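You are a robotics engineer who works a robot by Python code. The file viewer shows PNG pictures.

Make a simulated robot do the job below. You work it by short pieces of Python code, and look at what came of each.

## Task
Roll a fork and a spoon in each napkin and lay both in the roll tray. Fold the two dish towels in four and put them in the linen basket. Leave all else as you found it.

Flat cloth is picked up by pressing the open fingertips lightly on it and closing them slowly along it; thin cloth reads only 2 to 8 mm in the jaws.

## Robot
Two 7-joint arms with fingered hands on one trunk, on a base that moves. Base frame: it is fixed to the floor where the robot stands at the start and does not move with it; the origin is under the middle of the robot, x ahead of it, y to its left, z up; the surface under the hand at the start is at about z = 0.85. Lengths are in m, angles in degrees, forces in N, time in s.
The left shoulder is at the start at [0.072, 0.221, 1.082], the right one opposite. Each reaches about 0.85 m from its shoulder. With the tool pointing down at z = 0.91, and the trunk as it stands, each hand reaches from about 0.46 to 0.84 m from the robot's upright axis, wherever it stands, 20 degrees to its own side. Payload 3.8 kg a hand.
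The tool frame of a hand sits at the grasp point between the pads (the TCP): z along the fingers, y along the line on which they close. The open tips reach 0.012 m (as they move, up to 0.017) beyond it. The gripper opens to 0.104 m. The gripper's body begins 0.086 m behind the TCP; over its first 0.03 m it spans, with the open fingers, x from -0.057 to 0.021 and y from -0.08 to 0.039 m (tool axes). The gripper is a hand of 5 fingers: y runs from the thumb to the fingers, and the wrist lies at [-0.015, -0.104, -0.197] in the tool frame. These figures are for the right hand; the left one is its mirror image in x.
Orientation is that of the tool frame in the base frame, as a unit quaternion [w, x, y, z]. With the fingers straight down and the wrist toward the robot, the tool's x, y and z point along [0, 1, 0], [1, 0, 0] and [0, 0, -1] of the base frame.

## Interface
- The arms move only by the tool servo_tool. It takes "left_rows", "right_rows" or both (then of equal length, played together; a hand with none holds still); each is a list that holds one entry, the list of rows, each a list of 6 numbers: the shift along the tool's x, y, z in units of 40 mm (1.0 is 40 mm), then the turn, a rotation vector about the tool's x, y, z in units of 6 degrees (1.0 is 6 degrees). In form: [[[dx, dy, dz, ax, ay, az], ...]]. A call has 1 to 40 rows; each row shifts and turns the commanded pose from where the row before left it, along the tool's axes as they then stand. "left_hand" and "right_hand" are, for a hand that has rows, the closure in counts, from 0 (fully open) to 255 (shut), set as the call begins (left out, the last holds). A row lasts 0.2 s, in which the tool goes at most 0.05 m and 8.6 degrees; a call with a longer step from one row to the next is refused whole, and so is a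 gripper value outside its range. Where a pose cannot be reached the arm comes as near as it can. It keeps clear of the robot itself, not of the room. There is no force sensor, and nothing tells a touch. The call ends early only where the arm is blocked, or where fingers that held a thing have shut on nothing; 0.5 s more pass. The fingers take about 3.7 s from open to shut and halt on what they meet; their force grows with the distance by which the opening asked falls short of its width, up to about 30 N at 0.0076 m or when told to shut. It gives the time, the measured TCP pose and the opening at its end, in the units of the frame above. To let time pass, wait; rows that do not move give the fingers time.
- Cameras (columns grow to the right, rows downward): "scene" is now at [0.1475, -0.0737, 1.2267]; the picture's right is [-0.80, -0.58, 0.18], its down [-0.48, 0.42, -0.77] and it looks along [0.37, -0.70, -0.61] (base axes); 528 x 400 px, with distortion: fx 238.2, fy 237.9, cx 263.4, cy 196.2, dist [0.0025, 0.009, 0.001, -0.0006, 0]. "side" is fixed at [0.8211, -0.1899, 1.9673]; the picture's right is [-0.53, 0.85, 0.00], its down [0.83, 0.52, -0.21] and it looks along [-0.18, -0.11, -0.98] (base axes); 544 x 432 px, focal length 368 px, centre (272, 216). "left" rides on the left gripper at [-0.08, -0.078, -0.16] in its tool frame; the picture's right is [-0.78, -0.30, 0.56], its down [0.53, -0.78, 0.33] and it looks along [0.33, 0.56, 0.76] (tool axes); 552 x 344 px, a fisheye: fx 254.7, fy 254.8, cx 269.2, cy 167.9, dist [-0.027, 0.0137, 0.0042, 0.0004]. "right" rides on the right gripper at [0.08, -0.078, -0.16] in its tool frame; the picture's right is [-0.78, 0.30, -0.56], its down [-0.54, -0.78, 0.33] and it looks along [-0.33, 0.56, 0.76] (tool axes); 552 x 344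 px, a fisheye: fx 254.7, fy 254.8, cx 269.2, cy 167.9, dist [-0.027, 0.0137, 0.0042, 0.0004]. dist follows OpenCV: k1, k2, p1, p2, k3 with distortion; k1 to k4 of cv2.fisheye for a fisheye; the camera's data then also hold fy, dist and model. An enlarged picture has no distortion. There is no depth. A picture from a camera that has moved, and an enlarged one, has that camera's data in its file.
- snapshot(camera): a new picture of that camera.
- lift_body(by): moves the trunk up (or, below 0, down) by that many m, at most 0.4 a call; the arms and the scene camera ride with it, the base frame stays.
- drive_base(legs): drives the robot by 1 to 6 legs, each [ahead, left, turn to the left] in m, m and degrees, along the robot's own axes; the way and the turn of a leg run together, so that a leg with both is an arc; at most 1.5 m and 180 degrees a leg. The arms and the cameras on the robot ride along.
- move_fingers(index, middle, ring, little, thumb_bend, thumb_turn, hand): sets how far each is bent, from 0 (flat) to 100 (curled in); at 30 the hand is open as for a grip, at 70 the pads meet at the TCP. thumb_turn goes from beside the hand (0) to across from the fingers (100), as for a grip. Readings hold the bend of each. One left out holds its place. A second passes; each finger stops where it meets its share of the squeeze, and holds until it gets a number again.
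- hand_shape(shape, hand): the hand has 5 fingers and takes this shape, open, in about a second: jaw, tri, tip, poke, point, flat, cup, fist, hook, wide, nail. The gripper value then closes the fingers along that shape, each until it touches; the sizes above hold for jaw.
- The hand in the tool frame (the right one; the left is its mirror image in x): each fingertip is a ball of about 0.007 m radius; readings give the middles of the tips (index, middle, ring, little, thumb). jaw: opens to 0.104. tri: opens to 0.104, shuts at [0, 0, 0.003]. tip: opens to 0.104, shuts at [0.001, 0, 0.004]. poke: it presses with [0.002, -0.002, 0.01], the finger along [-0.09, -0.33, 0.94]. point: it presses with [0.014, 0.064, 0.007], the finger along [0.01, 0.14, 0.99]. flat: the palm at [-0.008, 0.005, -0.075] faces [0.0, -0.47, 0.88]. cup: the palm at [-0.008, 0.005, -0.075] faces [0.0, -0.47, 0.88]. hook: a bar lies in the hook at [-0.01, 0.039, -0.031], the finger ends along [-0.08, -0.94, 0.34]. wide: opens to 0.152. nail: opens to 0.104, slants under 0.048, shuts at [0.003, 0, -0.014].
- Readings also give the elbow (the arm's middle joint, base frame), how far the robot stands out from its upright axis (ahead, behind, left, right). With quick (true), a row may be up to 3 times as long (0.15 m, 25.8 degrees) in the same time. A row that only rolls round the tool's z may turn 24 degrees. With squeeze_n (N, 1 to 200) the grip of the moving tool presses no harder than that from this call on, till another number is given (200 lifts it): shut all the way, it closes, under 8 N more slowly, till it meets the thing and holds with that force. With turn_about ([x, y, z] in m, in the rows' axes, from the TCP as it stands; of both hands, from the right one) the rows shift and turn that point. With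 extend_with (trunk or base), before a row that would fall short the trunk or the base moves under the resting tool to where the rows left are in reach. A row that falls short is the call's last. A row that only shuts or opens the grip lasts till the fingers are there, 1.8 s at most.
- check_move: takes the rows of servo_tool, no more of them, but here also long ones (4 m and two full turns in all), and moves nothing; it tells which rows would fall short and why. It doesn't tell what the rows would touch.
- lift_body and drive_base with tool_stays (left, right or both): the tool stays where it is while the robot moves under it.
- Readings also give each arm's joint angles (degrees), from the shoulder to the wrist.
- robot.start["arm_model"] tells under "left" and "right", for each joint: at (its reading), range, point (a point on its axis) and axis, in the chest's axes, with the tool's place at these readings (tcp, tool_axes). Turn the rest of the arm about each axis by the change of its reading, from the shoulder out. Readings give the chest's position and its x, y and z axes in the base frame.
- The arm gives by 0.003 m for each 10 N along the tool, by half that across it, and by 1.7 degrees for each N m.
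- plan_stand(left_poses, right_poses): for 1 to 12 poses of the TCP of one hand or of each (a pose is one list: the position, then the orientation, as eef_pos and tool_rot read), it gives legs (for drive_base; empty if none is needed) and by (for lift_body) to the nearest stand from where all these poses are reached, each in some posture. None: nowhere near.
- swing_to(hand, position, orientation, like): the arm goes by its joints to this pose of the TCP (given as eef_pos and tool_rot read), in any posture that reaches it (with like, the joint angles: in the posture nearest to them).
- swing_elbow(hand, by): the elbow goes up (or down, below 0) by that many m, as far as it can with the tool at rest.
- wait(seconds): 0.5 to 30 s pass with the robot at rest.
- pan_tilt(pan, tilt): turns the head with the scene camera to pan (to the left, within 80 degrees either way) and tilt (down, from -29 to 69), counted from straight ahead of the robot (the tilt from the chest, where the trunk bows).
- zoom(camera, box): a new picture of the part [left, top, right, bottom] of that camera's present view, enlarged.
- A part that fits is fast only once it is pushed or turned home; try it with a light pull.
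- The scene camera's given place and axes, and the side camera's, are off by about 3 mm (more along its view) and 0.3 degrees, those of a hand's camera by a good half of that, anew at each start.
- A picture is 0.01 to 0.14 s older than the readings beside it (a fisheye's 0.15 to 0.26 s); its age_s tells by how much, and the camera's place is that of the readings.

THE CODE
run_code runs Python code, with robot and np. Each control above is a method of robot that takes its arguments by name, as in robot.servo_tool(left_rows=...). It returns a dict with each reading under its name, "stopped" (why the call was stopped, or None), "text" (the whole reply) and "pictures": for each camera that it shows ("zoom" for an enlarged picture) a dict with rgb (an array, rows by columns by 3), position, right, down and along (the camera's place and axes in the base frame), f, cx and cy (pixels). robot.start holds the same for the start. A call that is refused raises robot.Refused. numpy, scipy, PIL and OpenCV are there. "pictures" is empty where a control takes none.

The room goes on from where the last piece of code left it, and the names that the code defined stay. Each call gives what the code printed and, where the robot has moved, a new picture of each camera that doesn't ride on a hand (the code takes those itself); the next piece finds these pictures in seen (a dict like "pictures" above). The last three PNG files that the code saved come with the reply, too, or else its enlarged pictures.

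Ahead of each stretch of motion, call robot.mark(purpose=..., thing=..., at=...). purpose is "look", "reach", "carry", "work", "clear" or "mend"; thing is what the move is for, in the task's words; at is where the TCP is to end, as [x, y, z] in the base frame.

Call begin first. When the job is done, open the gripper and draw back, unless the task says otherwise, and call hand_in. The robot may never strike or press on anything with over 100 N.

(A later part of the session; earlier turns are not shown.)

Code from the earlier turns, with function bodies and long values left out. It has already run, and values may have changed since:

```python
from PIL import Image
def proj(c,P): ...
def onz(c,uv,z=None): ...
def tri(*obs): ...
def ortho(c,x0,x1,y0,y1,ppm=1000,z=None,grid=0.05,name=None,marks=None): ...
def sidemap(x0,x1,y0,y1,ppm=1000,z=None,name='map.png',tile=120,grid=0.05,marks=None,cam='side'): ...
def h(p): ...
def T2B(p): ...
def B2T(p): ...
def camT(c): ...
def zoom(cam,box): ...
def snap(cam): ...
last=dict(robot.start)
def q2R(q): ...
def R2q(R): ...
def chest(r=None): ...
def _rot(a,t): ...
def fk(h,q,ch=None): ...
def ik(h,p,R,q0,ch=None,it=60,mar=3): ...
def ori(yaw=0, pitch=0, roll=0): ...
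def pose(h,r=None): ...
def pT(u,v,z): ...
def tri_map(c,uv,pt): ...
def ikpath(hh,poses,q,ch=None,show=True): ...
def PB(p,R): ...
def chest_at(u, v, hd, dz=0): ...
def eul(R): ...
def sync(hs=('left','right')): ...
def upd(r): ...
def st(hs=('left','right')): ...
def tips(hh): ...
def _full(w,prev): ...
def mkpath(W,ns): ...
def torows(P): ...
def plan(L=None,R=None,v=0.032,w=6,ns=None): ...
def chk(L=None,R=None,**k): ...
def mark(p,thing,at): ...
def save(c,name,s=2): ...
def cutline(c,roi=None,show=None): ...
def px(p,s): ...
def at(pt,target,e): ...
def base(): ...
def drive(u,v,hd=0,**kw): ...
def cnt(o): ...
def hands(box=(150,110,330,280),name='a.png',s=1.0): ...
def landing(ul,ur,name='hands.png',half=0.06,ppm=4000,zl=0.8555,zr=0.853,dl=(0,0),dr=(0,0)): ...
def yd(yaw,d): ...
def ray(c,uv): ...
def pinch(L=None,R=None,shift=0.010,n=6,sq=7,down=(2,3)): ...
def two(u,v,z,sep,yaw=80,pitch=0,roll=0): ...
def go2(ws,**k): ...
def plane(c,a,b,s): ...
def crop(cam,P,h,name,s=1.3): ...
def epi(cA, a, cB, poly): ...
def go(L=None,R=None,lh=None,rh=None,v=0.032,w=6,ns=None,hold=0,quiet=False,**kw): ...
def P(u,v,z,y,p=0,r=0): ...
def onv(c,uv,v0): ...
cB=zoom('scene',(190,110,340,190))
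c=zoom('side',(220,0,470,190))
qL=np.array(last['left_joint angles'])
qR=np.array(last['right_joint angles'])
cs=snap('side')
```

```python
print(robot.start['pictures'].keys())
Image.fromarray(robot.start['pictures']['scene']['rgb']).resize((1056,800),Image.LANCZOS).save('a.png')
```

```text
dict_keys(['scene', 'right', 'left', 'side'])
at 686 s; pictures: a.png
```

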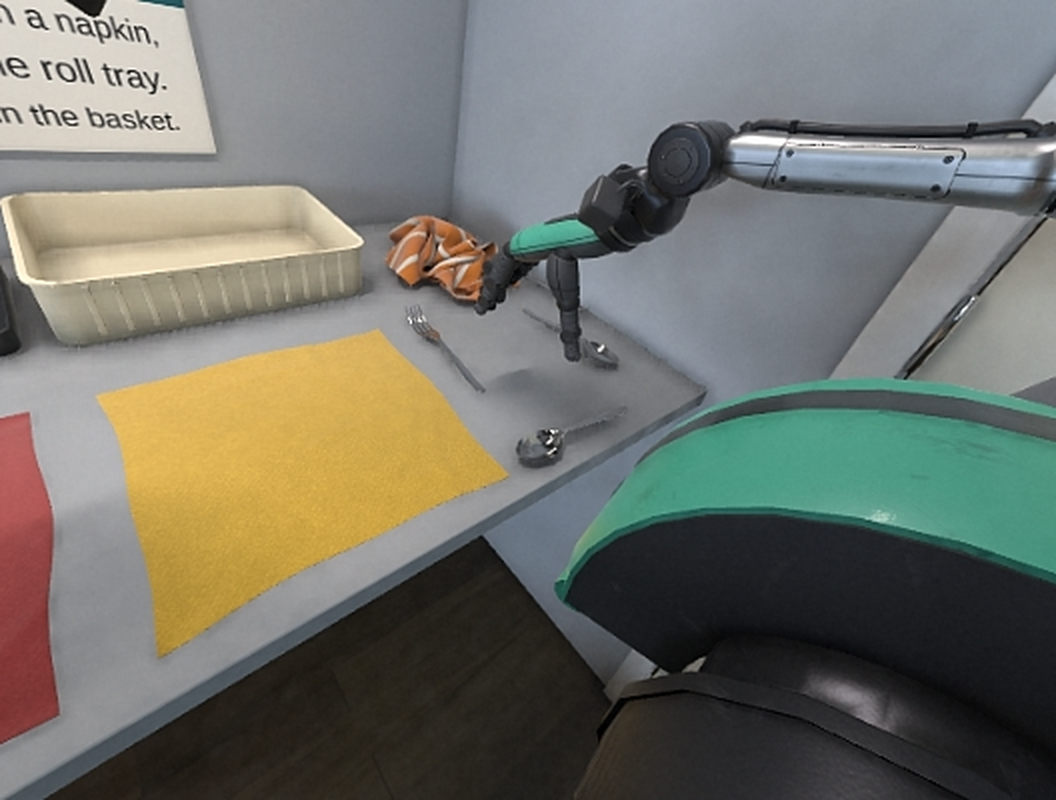

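```python
mark('reach','yellow napkin',[0.41,-0.27,0.88])
go(L=[[0.74,0.37,0.96,3,-3],[0.62,0.35,0.94,5,-2]],R=[[0.74,0.10,0.96,8,-3],[0.62,0.095,0.94,15,-2]],ns=[4,4],v=0.04)
drive(-0.035,-0.04,-10)
sidemap(0.33,0.57,-0.34,0.06,2300,0.865,'m.png',tile=70,grid=0.02)
cB=zoom('scene',(180,170,380,270));save(cB,'b.png',1.8)
```

```text
left t=688.5 [0.6197 0.3497 0.9403] [ 5.1 -2.4  0. ] d [-0.3 -0.3  0.3] open 0.0248 tri q [ 72  51 -77 128  36 -87  79] elb [0.39 0.66 1.12]
right t=688.5 [0.6196 0.0949 0.941 ] [14.8 -2.2  0.1] d [-0.4 -0.1  1. ] open 0.0235 tri q [ 46  56 -49 129  41 -76  46] elb [ 0.34 -0.22  1.07]
base [ -0.045  -0.052 -10.8  ]
left t=691.4 [ 0.4276 -0.0235  0.9403] [-5.7 -2.  -0.2] d [0. 0. 0.] open 0.0248 tri q [ 72  50 -77 127  37 -87  79] elb [0.26 0.33 1.12]
right t=691.4 [ 0.3797 -0.273   0.941 ] [ 4. -2. -0.] d [0. 0. 0.] open 0.0235 tri q [ 46  56 -49 129  41 -76  46] elb [ 0.04 -0.53  1.07]
at 691 s; pictures: scene, side, m.png, b.png
```

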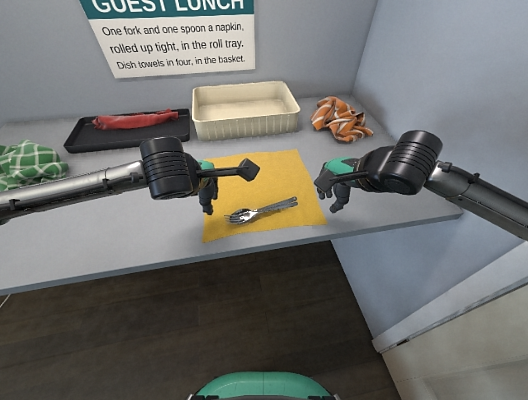

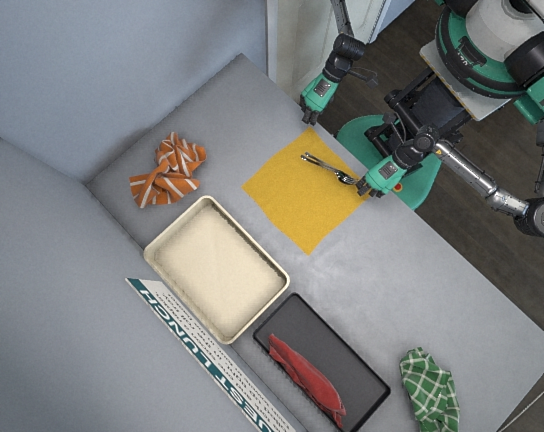

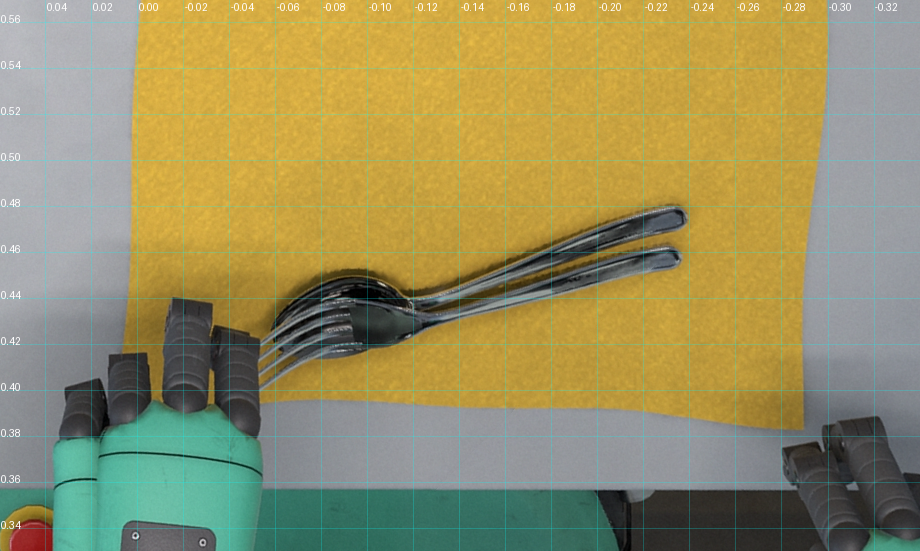

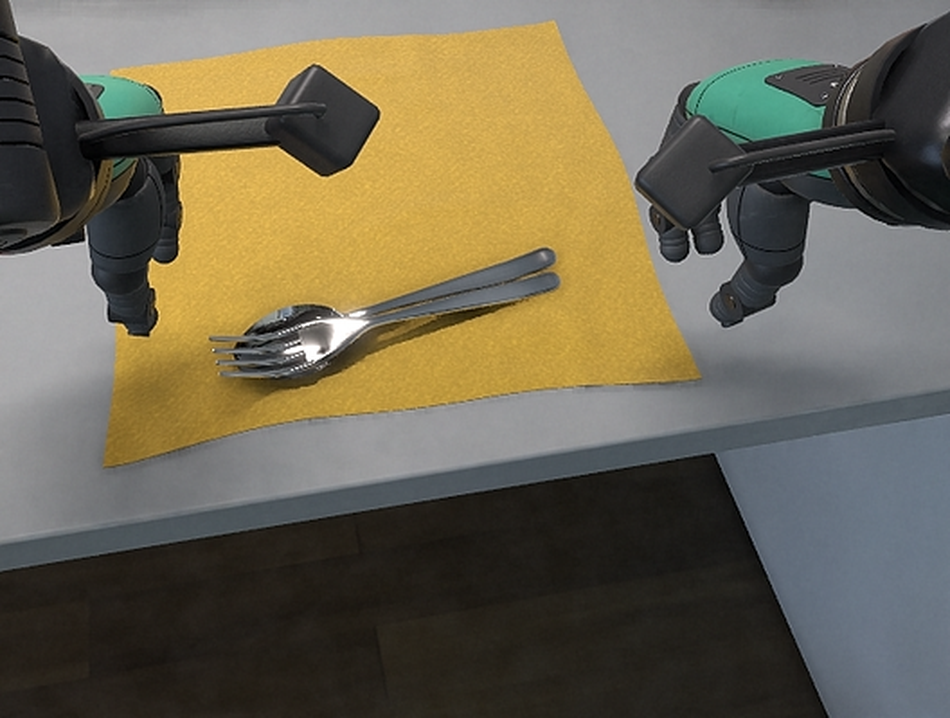

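```python
mark('mend','fork and spoon on the yellow napkin',[0.407,-0.131,0.8625])
go(L=[[0.425,0.04,0.925,-8,-2],[0.415,0.085,0.905,-10,-2]],R=[[0.39,-0.2,0.92,8,-6],[0.403,-0.131,0.885,12,-10]],lh=cnt(0.028),rh=cnt(0.002),ns=[4,4],hold=1)
print(tips('right')[[0,1,4]].round(4))
landing(None,1,zr=0.854)
c=crop('scene',tips('right')[[0,1,4]],40,'b.png')
```

```text
left t=693.6 [0.4146 0.0848 0.9054] [-10.3  -2.1   0.1] d [-0.4 -0.2  0.4] open 0.0277 tri q [ 64  76 -77 135  36 -66  70] elb [0.17 0.41 1.15]
right t=693.6 [ 0.4016 -0.1313  0.8849] [ 11.9 -10.    0.1] d [-1.4 -0.3 -0.1] open 0.0029 tri q [ 45  34 -64 121  16 -72  51] elb [ 0.1  -0.45  1.  ]
[[ 0.4077 -0.1201  0.8824]
 [ 0.4121 -0.1387  0.8821]
 [ 0.393  -0.1329  0.8802]]
at 694 s; pictures: scene, side, hands.png, b.png
```

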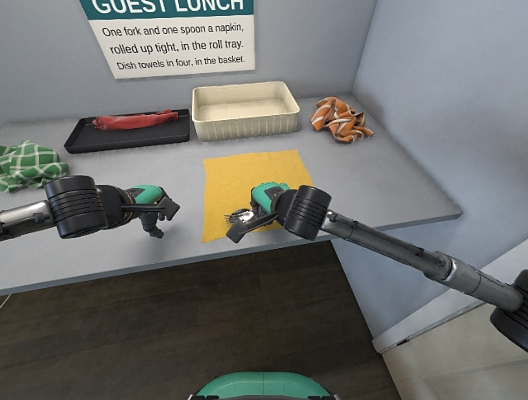

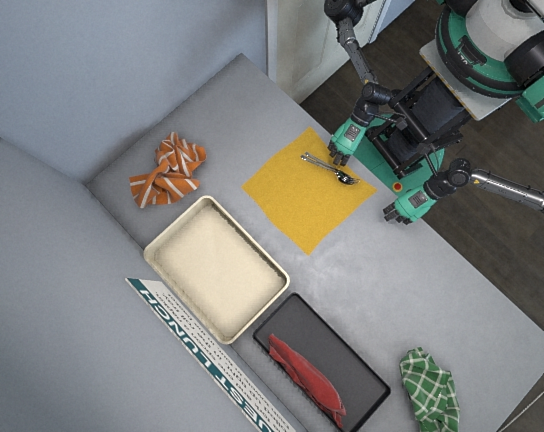

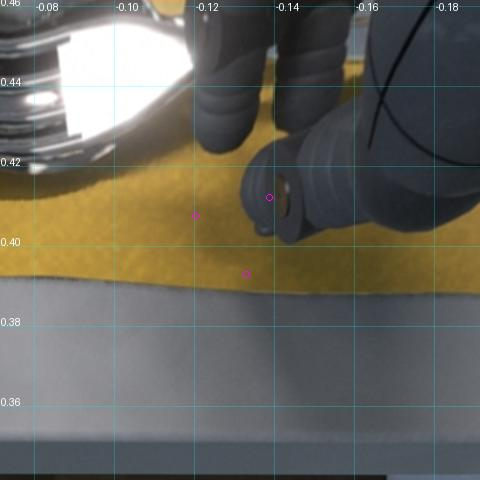

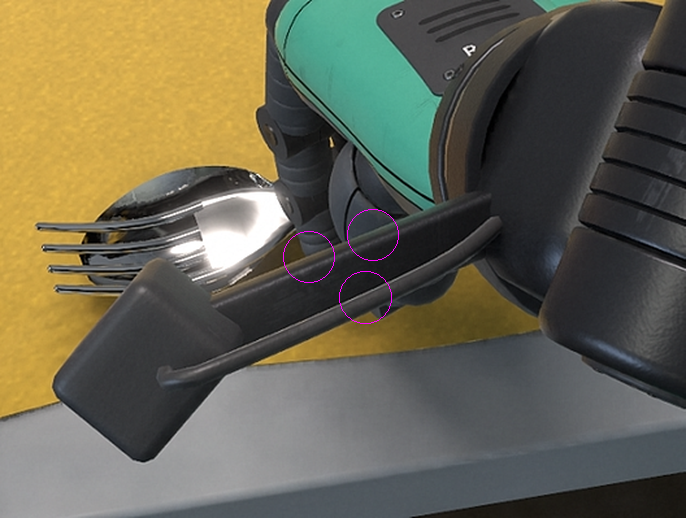

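```python
go(R=[[0.405,-0.133,0.87],[0.405,-0.133,0.8625]],ns=[2,2])
go(R=[[0.4265,-0.128,0.8648,12,-6]],rh=cnt(0.046),ns=[8],hold=1)
cr=zoom('right',(110,70,330,290));save(cr,'a.png',1.5)
sidemap(0.35,0.55,-0.30,0.04,2600,0.865,'m.png',tile=70,grid=0.02)
```

```text
right t=694.5 [ 0.4046 -0.1333  0.8661] [ 11.8 -10.2   0.1] d [-0.4 -0.3  3.6] open 0.0032 tri q [ 43  34 -64 118  14 -69  51] elb [ 0.09 -0.45  1.  ]
right t=696.8 [ 0.4259 -0.128   0.867 ] [12.1 -6.2  0.1] d [-0.6  0.   2.2] open 0.0449 tri q [ 47  30 -64 112  20 -71  47] elb [ 0.11 -0.43  1.  ]
at 697 s; pictures: scene, side, a.png, m.png
```

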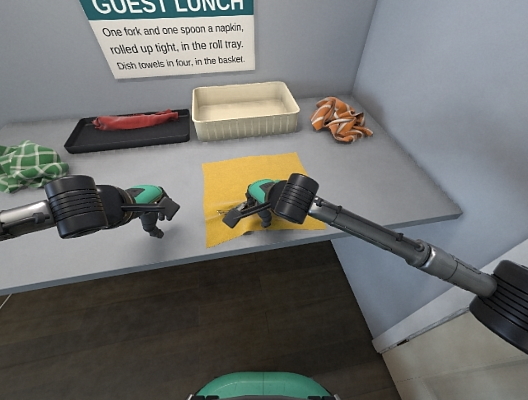

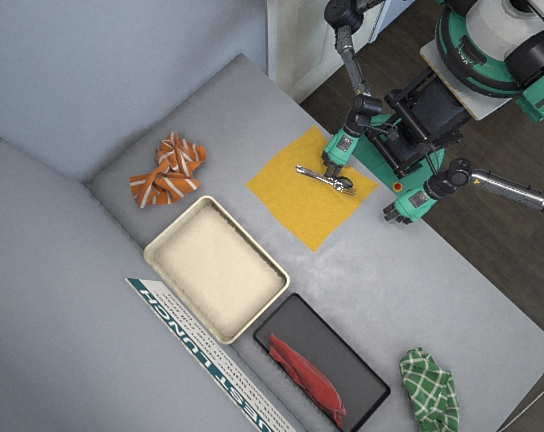

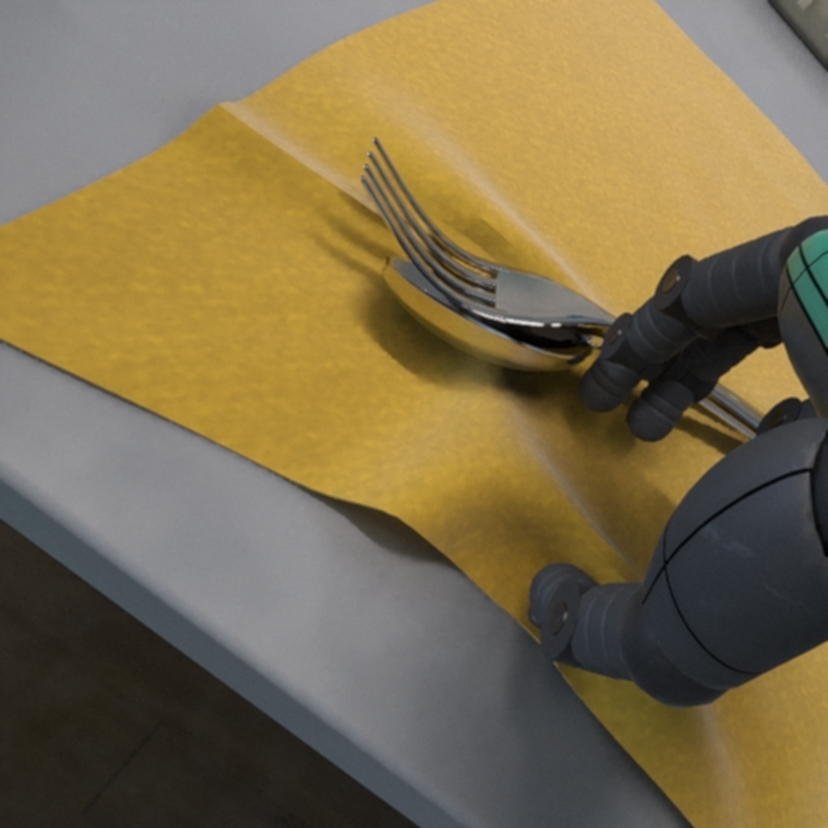

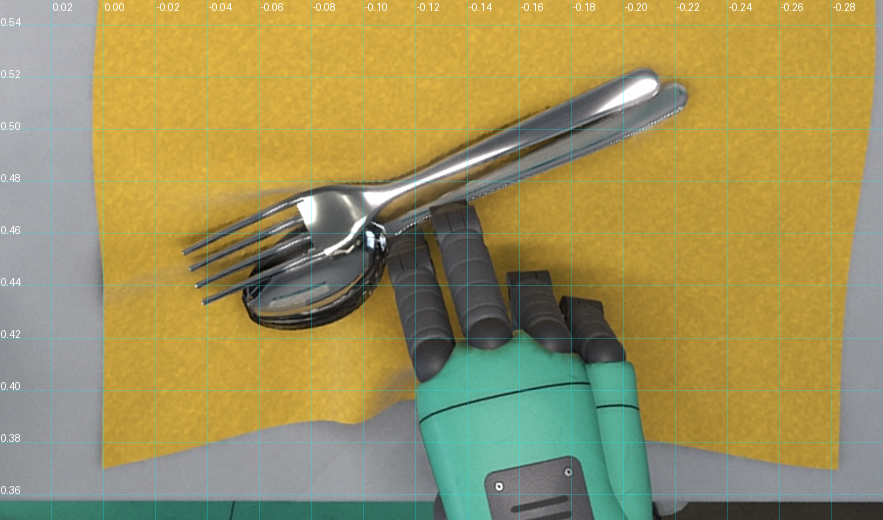

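```python
go(R=[[0.423,-0.13,0.878,12,-3],[0.45,-0.165,0.897,14,0],[0.503,-0.197,0.889,15,3],[0.507,-0.199,0.8695,15,3]],ns=[2,2,3,3])
go(R=[[0.475,-0.204,0.869,8,3],[0.444,-0.206,0.869,2,3]],ns=[4,4])
cr=zoom('right',(60,50,330,290));save(cr,'a.png',1.5)
sidemap(0.35,0.55,-0.30,0.04,2600,0.865,'m.png',tile=70,grid=0.02)
```

```text
right t=699.2 [ 0.5067 -0.1996  0.87  ] [15.2  2.8  0.2] d [-0.3 -0.6  0.5] open 0.0458 tri q [ 57  27 -58  89  42 -68  25] elb [ 0.15 -0.42  1.03]
right t=701.2 [ 0.4434 -0.207   0.8697] [2.  2.6 0.2] d [-0.6 -1.   0.7] open 0.046 tri q [ 50  34 -58 107  31 -78  46] elb [ 0.11 -0.45  1.02]
at 702 s; pictures: scene, side, a.png, m.png
```

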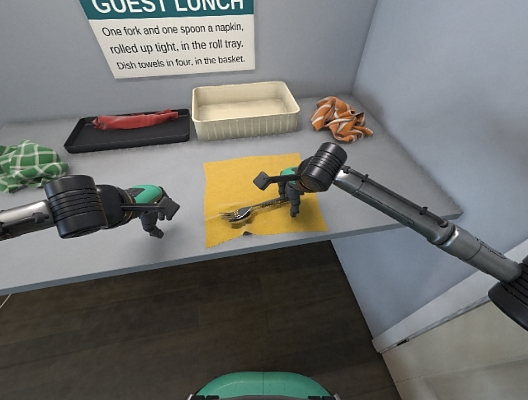

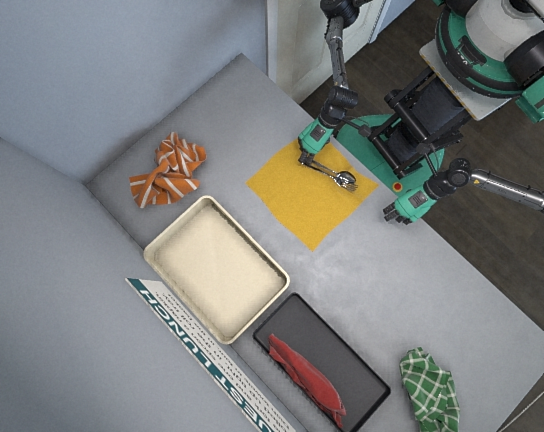

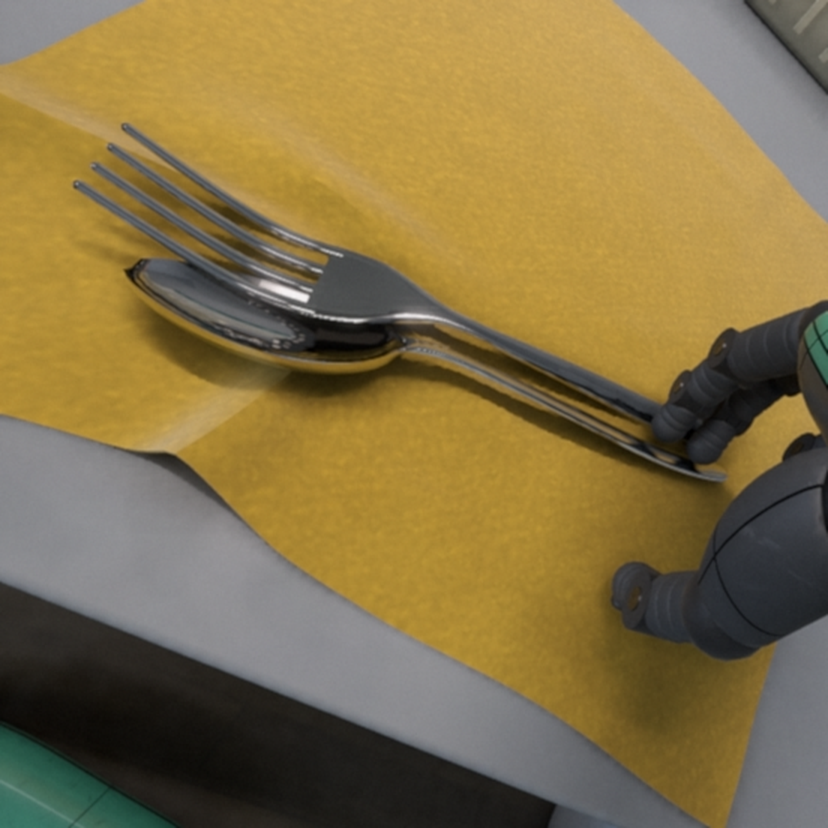

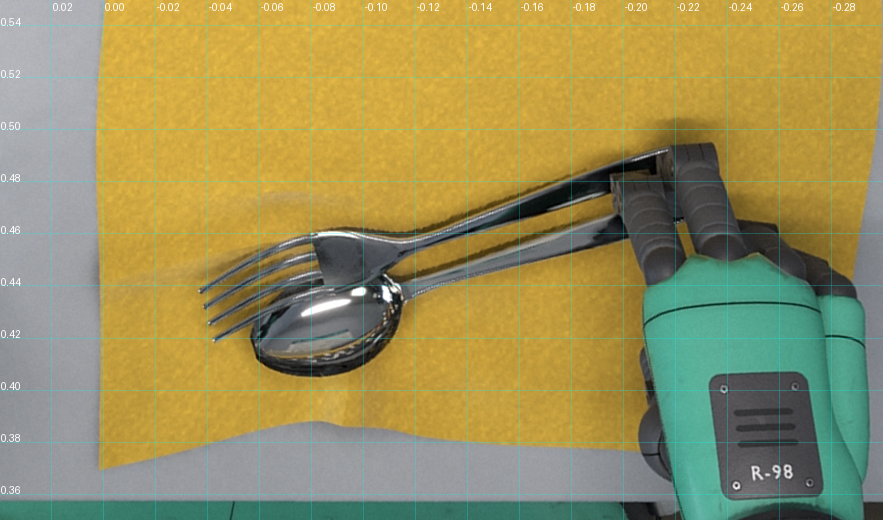

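```python
mark('reach','near corners of the yellow napkin',[0.398,-0.266,0.8625])
go(L=[[0.41,0.06,0.90,-8],[0.402,0.015,0.895,-4],[0.398,-0.010,0.886,0,-2]],R=[[0.444,-0.208,0.888,2,2],[0.42,-0.245,0.895,2,0],[0.398,-0.266,0.882,2,-2]],lh=cnt(0.026),rh=cnt(0.026),ns=[3,3,3],hold=1)
landing(1,1,zl=0.857,zr=0.854)
sidemap(0.35,0.55,-0.30,0.04,2600,0.865,'m.png',tile=70,grid=0.02)
```

```text
left t=703.8 [ 0.3981 -0.0106  0.8859] [-0.2 -2.1  0.1] d [ 0.1 -0.6 -0.1] open 0.0265 tri q [ 64  51 -80 130  26 -89  88] elb [0.25 0.33 1.09]
right t=703.8 [ 0.3974 -0.2662  0.882 ] [ 2.1 -2.2  0.1] d [-0.6 -0.2  0. ] open 0.0248 tri q [ 42  51 -53 122  31 -71  48] elb [ 0.05 -0.51  1.04]
at 704 s; pictures: scene, side, hands.png, m.png
```

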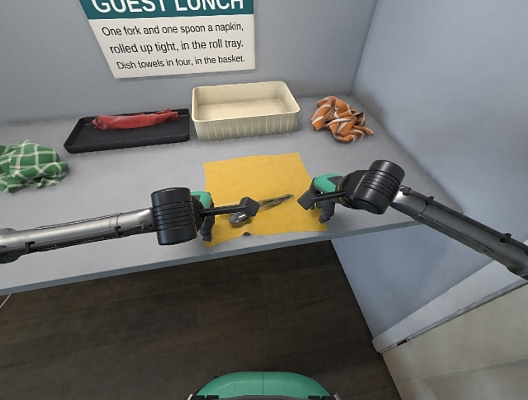

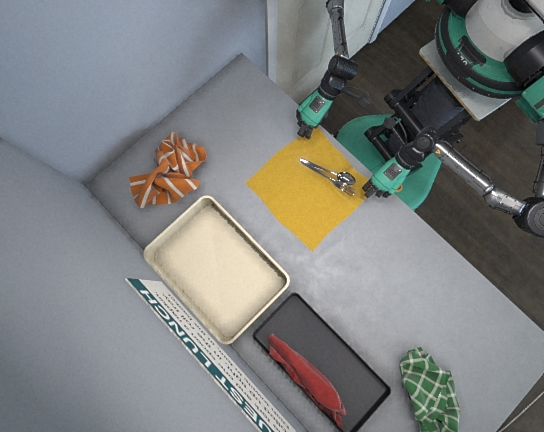

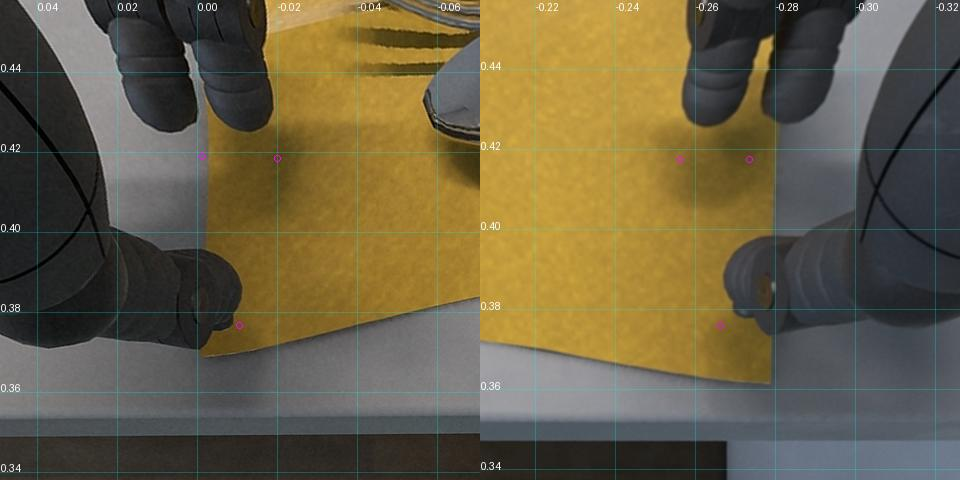

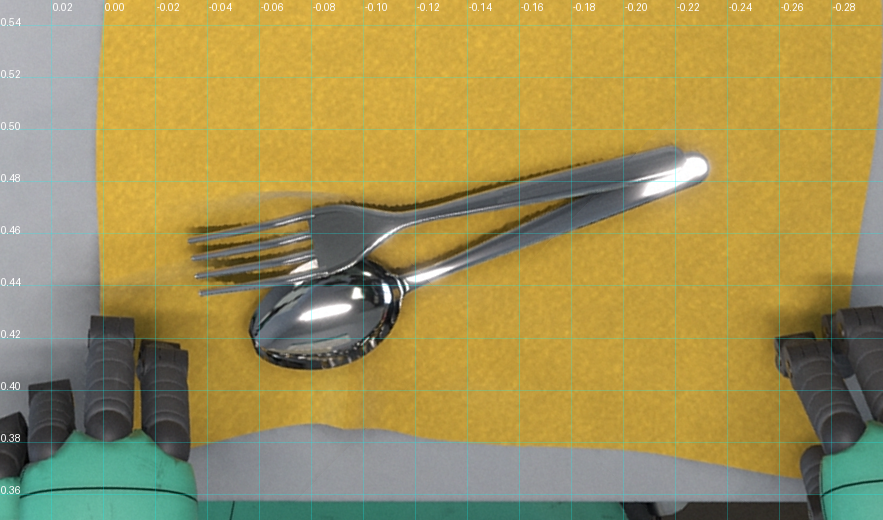

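```python
pinch(L=[0.398,-0.012,0.865,0,-2,0],R=[0.392,-0.265,0.8625,2,-2,0],shift=0.006)
mark('work','yellow napkin: near edge over the cutlery',[0.51,-0.265,0.875])
go(L=[[0.406,-0.010,0.875,0,0],[0.412,-0.008,0.896,0,5]],R=[[0.401,-0.267,0.873,2,0],[0.412,-0.269,0.892,2,5]],lh=255,rh=255,squeeze_n=15,ns=[3,4])
hands((110,70,330,280))
sidemap(0.35,0.55,-0.30,0.04,2600,0.865,'m.png',tile=70,grid=0.02)
```

```text
left t=705.2 [ 0.3968 -0.0128  0.8666] [-0.2 -2.  -0. ] d [-1.2 -0.8  1.6] open 0.0265 tri q [ 62  50 -82 128  23 -87  88] elb [0.24 0.33 1.08]
right t=705.2 [ 0.3915 -0.2653  0.8651] [ 2.1 -2.2  0.1] d [-0.5 -0.3  2.6] open 0.0252 tri q [ 40  51 -54 122  29 -70  49] elb [ 0.04 -0.51  1.03]
left t=708.6 [ 0.4027 -0.0126  0.8673] [-0.2 -2.2  0. ] d [-1.3 -0.6  2.3] open 0.0 tri q [ 63  50 -83 128  24 -87  88] elb [0.25 0.33 1.08]
right t=708.6 [ 0.3967 -0.2656  0.8652] [ 2.1 -2.4 -0. ] d [-1.3 -0.8  2.7] open 0.0 tri q [ 41  50 -54 120  29 -69  48] elb [ 0.04 -0.51  1.03]
left t=711.2 [ 0.4118 -0.0091  0.8963] [0.2 4.7 0.1] d [-0.2 -1.1  0.3] open 0.0 tri q [ 67  50 -77 125  38 -88  82] elb [0.25 0.33 1.1 ]
right t=711.2 [ 0.4109 -0.2701  0.8925] [2.2 4.7 0.2] d [-1.1 -1.1  0.5] open 0.0 tri q [ 48  46 -52 115  40 -78  42] elb [ 0.07 -0.5   1.04]
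at 711 s; pictures: scene, side, a.png, m.png
```

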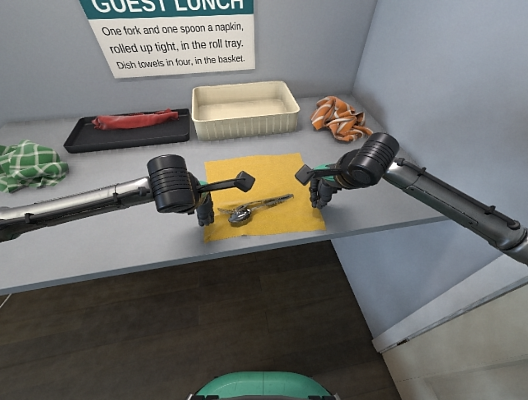

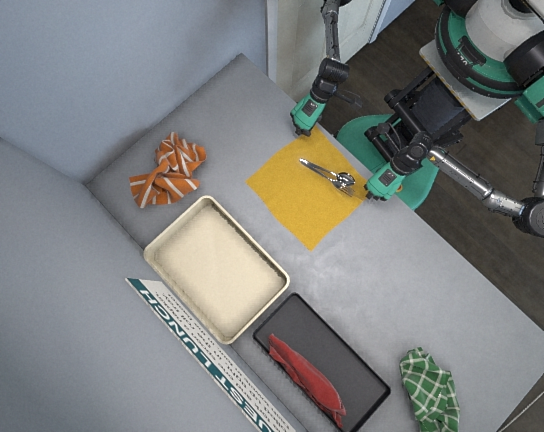

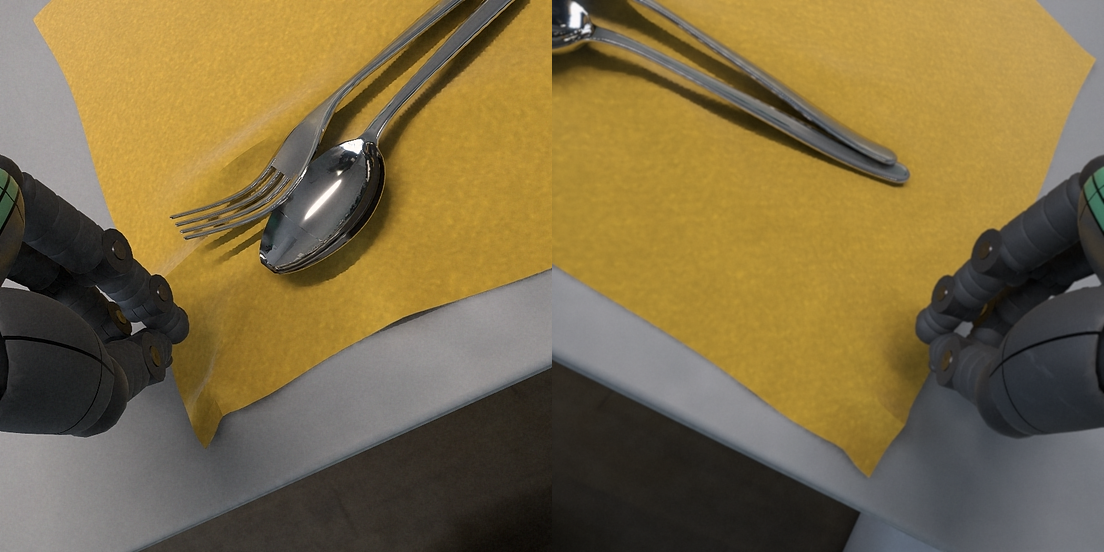

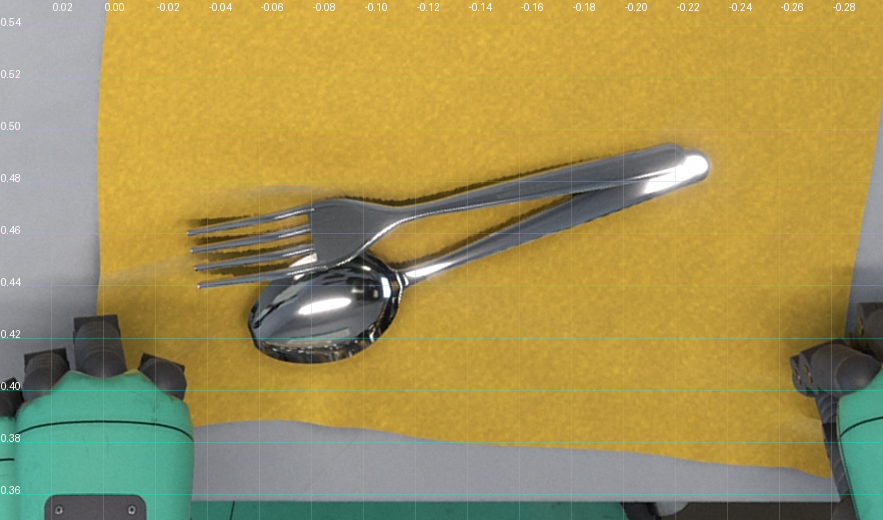

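```python
mark('mend','near corners of the yellow napkin',[0.40,-0.263,0.862])
go(L=[[0.408,-0.014,0.882,0,-1.5]],R=[[0.401,-0.263,0.879,2,-1.5]],lh=cnt(0.036),rh=cnt(0.036),ns=[7],hold=1)
landing(1,1,zl=0.857,zr=0.854)
print(tips('left')[[0,1,4]].round(4),tips('right')[[0,1,4]].round(4))
```

```text
left t=713.0 [ 0.4079 -0.015   0.8824] [ 0.2 -1.5  0. ] d [-0.1 -1.   0.4] open 0.0351 tri q [ 64  50 -80 127  27 -88  87] elb [0.25 0.33 1.09]
right t=713.0 [ 0.4004 -0.264   0.8792] [ 2.1 -1.6 -0. ] d [-0.6 -1.   0.2] open 0.0338 tri q [ 43  50 -54 121  32 -72  48] elb [ 0.05 -0.51  1.04]
[[ 0.4328 -0.0228  0.8795]
 [ 0.433  -0.0059  0.8789]
 [ 0.3824 -0.0146  0.8785]] [[ 0.4245 -0.2544  0.876 ]
 [ 0.426  -0.2726  0.8754]
 [ 0.3741 -0.2647  0.8757]]
at 713 s; pictures: scene, side, hands.png
```

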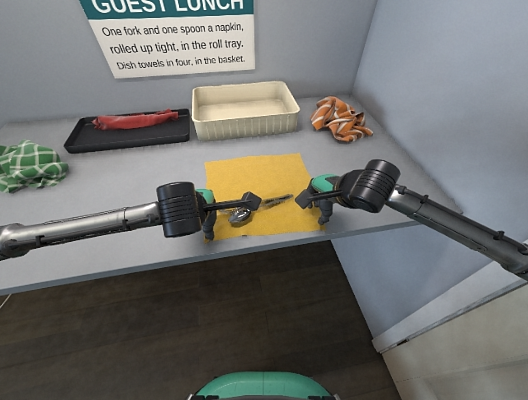

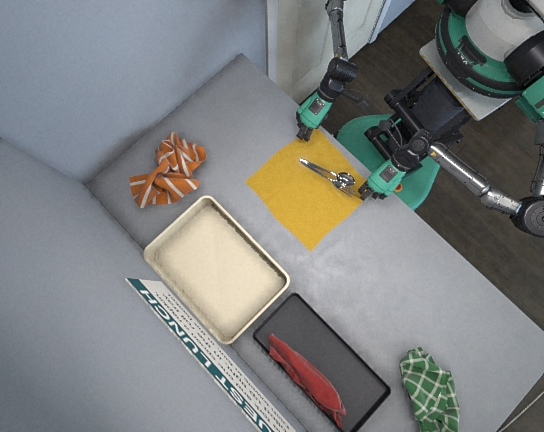

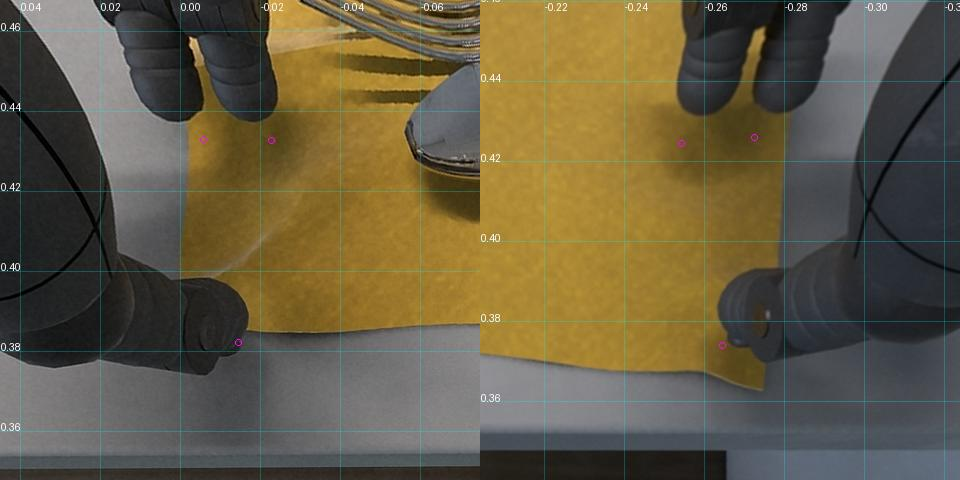

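```python
pinch(L=[0.4175,-0.012,0.864,0,-1.5,0],R=[0.401,-0.263,0.8618,2,-1.5,0],shift=0.010,n=8)
hands((190,130,330,260))
cB=zoom('scene',(190,185,340,255));save(cB,'b.png',1.8)
```

```text
left t=714.5 [ 0.4163 -0.0134  0.8664] [ 0.2 -1.4 -0.1] d [-1.2 -1.4  2.4] open 0.0351 tri q [ 63  50 -81 124  26 -85  87] elb [0.25 0.32 1.08]
right t=714.5 [ 0.3994 -0.2634  0.8645] [ 2.1 -1.4  0.1] d [-1.6 -0.4  2.7] open 0.0357 tri q [ 42  49 -55 119  30 -70  48] elb [ 0.05 -0.5   1.03]
left t=718.4 [ 0.4257 -0.0134  0.8677] [ 0.2 -1.6  0. ] d [-1.8 -1.4  3.7] open 0.0 tri q [ 63  49 -80 123  26 -85  86] elb [0.25 0.32 1.08]
right t=718.4 [ 0.4089 -0.2631  0.8653] [ 2.1 -1.6 -0. ] d [-2.1 -0.4  3.5] open 0.0 tri q [ 43  48 -55 117  30 -70  47] elb [ 0.06 -0.5   1.03]
at 718 s; pictures: scene, side, a.png, b.png
```

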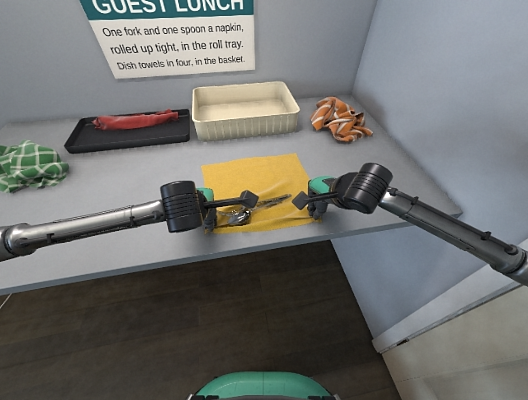

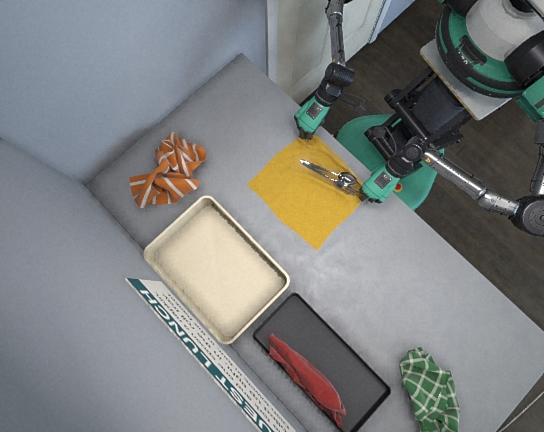

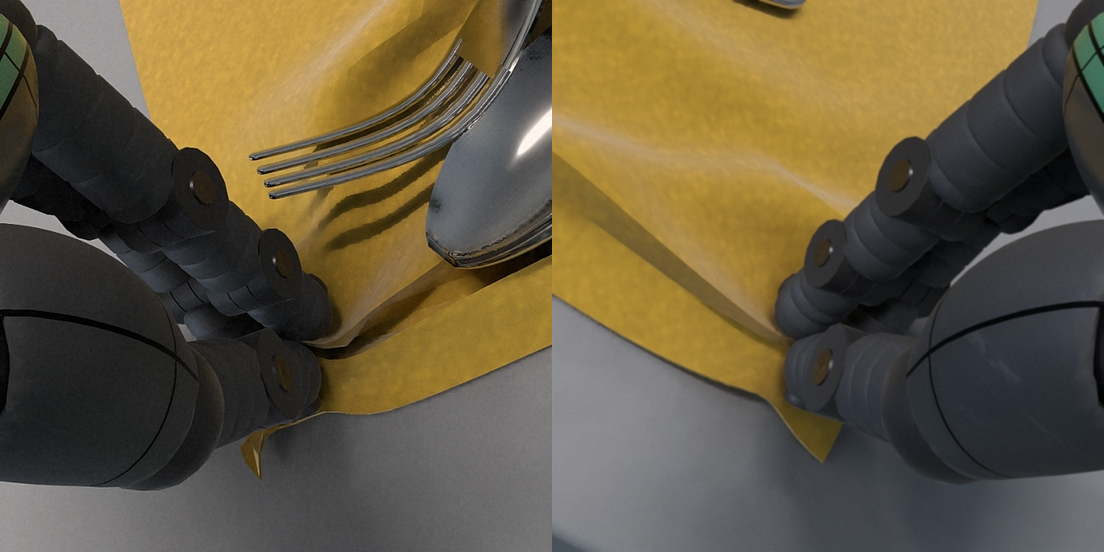

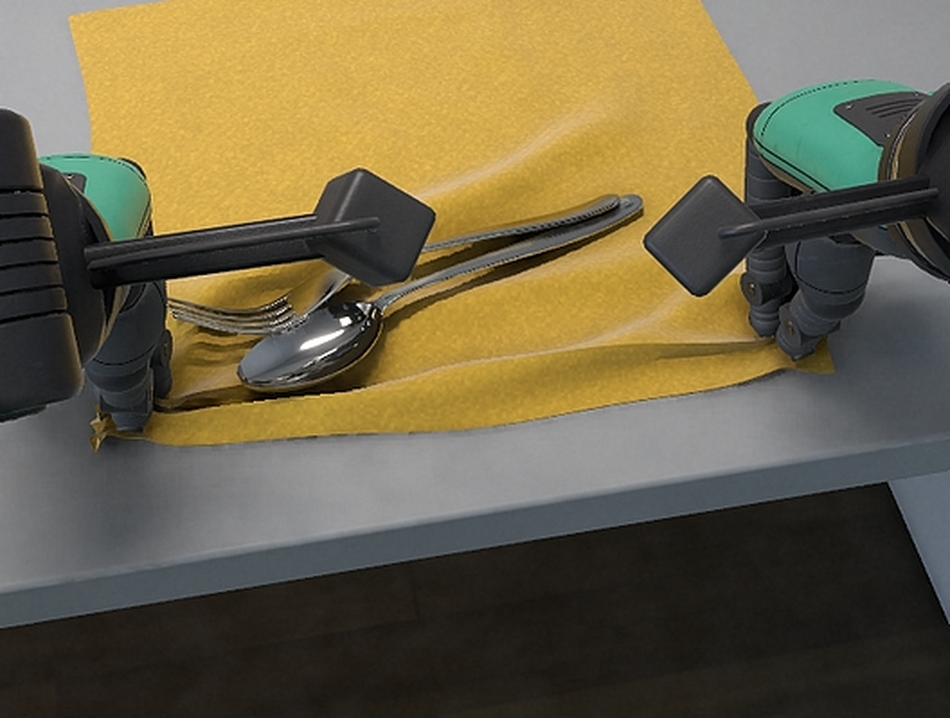

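```python
mark('work','yellow napkin: near edge over the cutlery',[0.51,-0.265,0.875])
go(L=[[0.421,-0.011,0.874,0,0],[0.417,-0.010,0.890,0,3]],R=[[0.409,-0.264,0.873,2,0],[0.411,-0.265,0.888,2,3]],lh=255,rh=255,squeeze_n=15,ns=[3,4])
hands((110,70,330,280))
sidemap(0.35,0.55,-0.30,0.04,2600,0.865,'m.png',tile=70,grid=0.02)
```

```text
left t=720.1 [ 0.4162 -0.0112  0.8902] [0.2 2.7 0.3] d [-0.8 -1.2  0.2] open 0.0 tri q [ 67  50 -78 125  35 -88  84] elb [0.25 0.32 1.1 ]
right t=720.1 [ 0.4104 -0.2661  0.8883] [2.2 2.7 0.1] d [-0.6 -1.1  0.3] open 0.0 tri q [ 47  47 -53 116  38 -76  44] elb [ 0.07 -0.5   1.04]
at 723 s; pictures: scene, side, a.png, m.png
```

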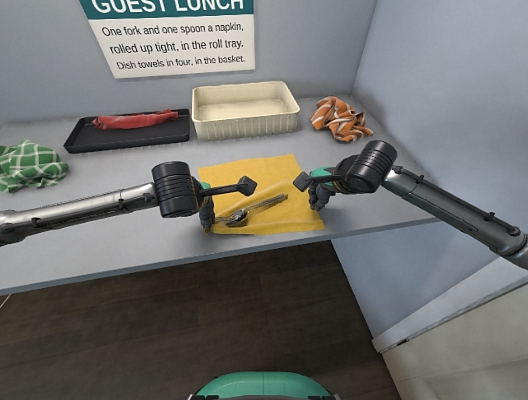

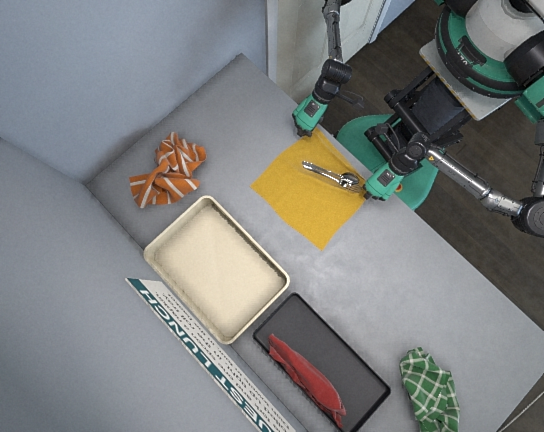

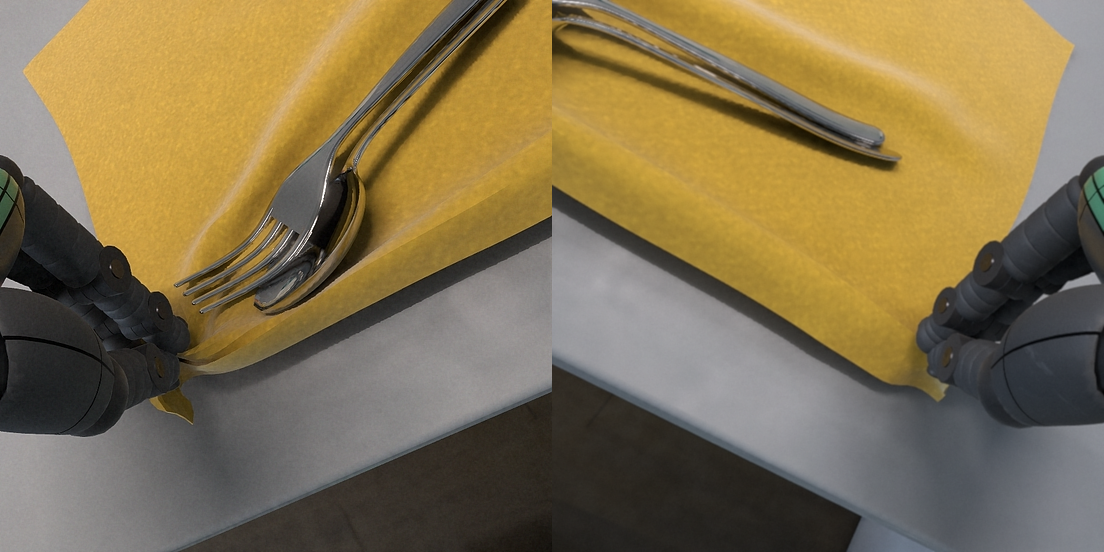

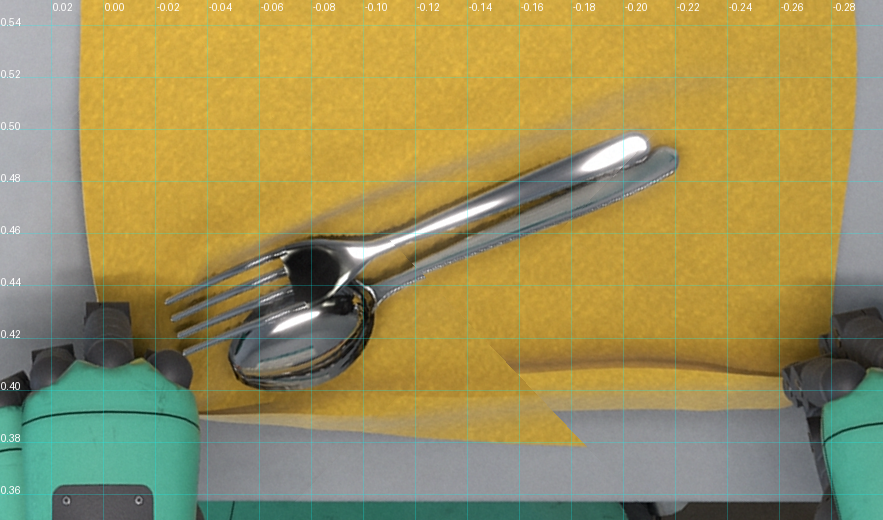

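```python
go(L=[[0.417,-0.004,0.902,0,6],[0.428,-0.002,0.916,0,10]],R=[[0.413,-0.267,0.898,2,6],[0.424,-0.267,0.91,2,10]],ns=[3,3])
hands((110,70,330,280))
sidemap(0.35,0.55,-0.30,0.04,2600,0.865,'m.png',tile=70,grid=0.02)
```

```text
left t=724.5 [ 0.427  -0.0035  0.9167] [ 0.2 10.1  0.2] d [-1.  -1.5  0.7] open 0.0 tri q [ 70  50 -73 120  48 -89  77] elb [0.26 0.32 1.11]
right t=724.5 [ 0.4227 -0.2679  0.9107] [ 1.8  9.9 -0. ] d [-1.3 -0.9  0.7] open 0.0 tri q [ 54  41 -52 109  46 -85  40] elb [ 0.1  -0.48  1.05]
at 725 s; pictures: scene, side, a.png, m.png
```

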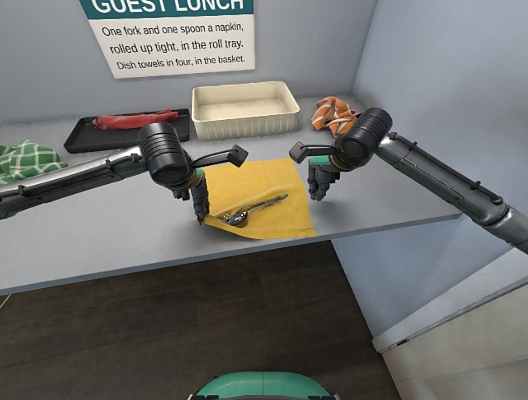

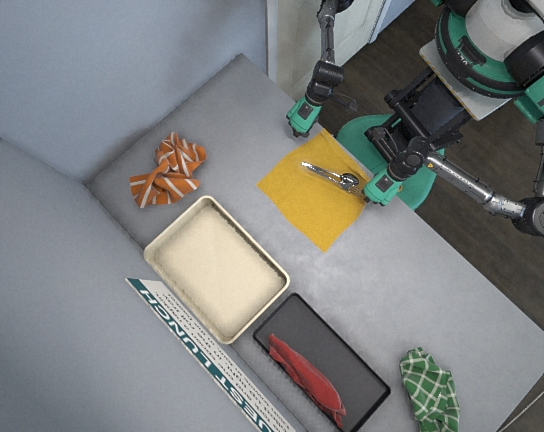

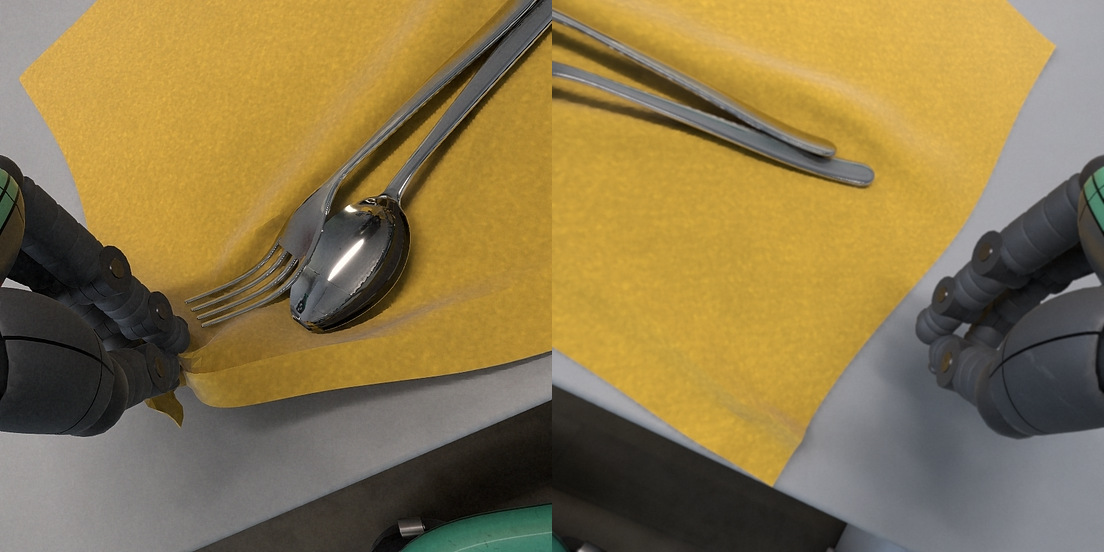

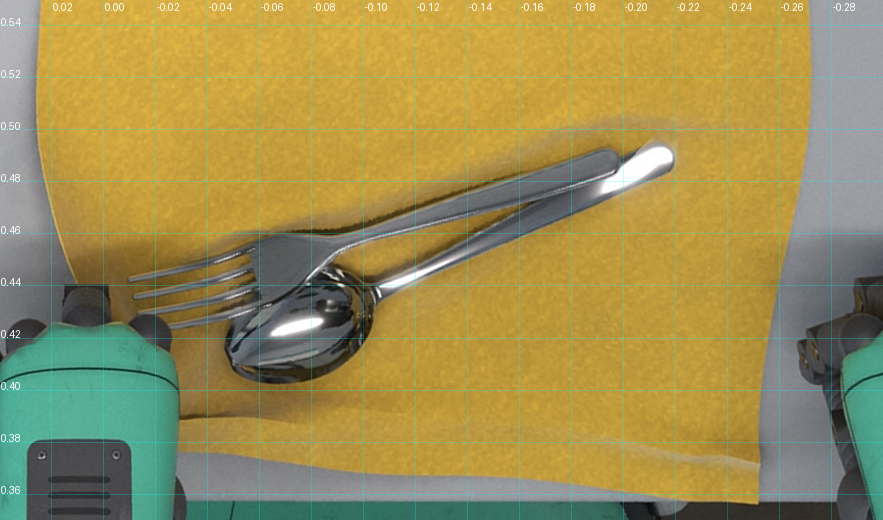

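```python
mark('mend','heads of fork and spoon on the yellow napkin',[0.39,-0.07,0.865])
go(L=[[0.412,0.003,0.893,0,4],[0.402,0.006,0.871,0,-1]],R=[[0.415,-0.285,0.905,6,4],[0.405,-0.30,0.90,10,-1]],rh=None,ns=[3,3])
go(L=[[0.398,0.006,0.873],[0.39,0.0,0.893,0,-5]],lh=cnt(0.024),ns=[4,3])
sidemap(0.34,0.54,-0.30,0.06,2600,0.865,'m.png',tile=70,grid=0.02)
cl=zoom('left',(220,70,440,290));save(cl,'a.png',1.5)
```

```text
left t=726.5 [0.4008 0.0048 0.8719] [-0.1 -1.1 -0. ] d [-1.2 -1.2  0.9] open 0.0 tri q [ 63  54 -82 130  26 -85  87] elb [0.24 0.34 1.09]
right t=726.5 [ 0.4043 -0.3011  0.9003] [ 9.9 -1.3  0. ] d [-0.7 -1.1  0.3] open 0.0 tri q [ 43  56 -48 119  44 -65  33] elb [ 0.03 -0.53  1.06]
left t=728.9 [ 3.885e-01 -5.000e-04  8.937e-01] [ 0.1 -5.2  0.1] d [-1.5 -0.5  0.7] open 0.0262 tri q [ 64  54 -82 134  22 -90  90] elb [0.24 0.34 1.09]
at 729 s; pictures: scene, side, m.png, a.png
```

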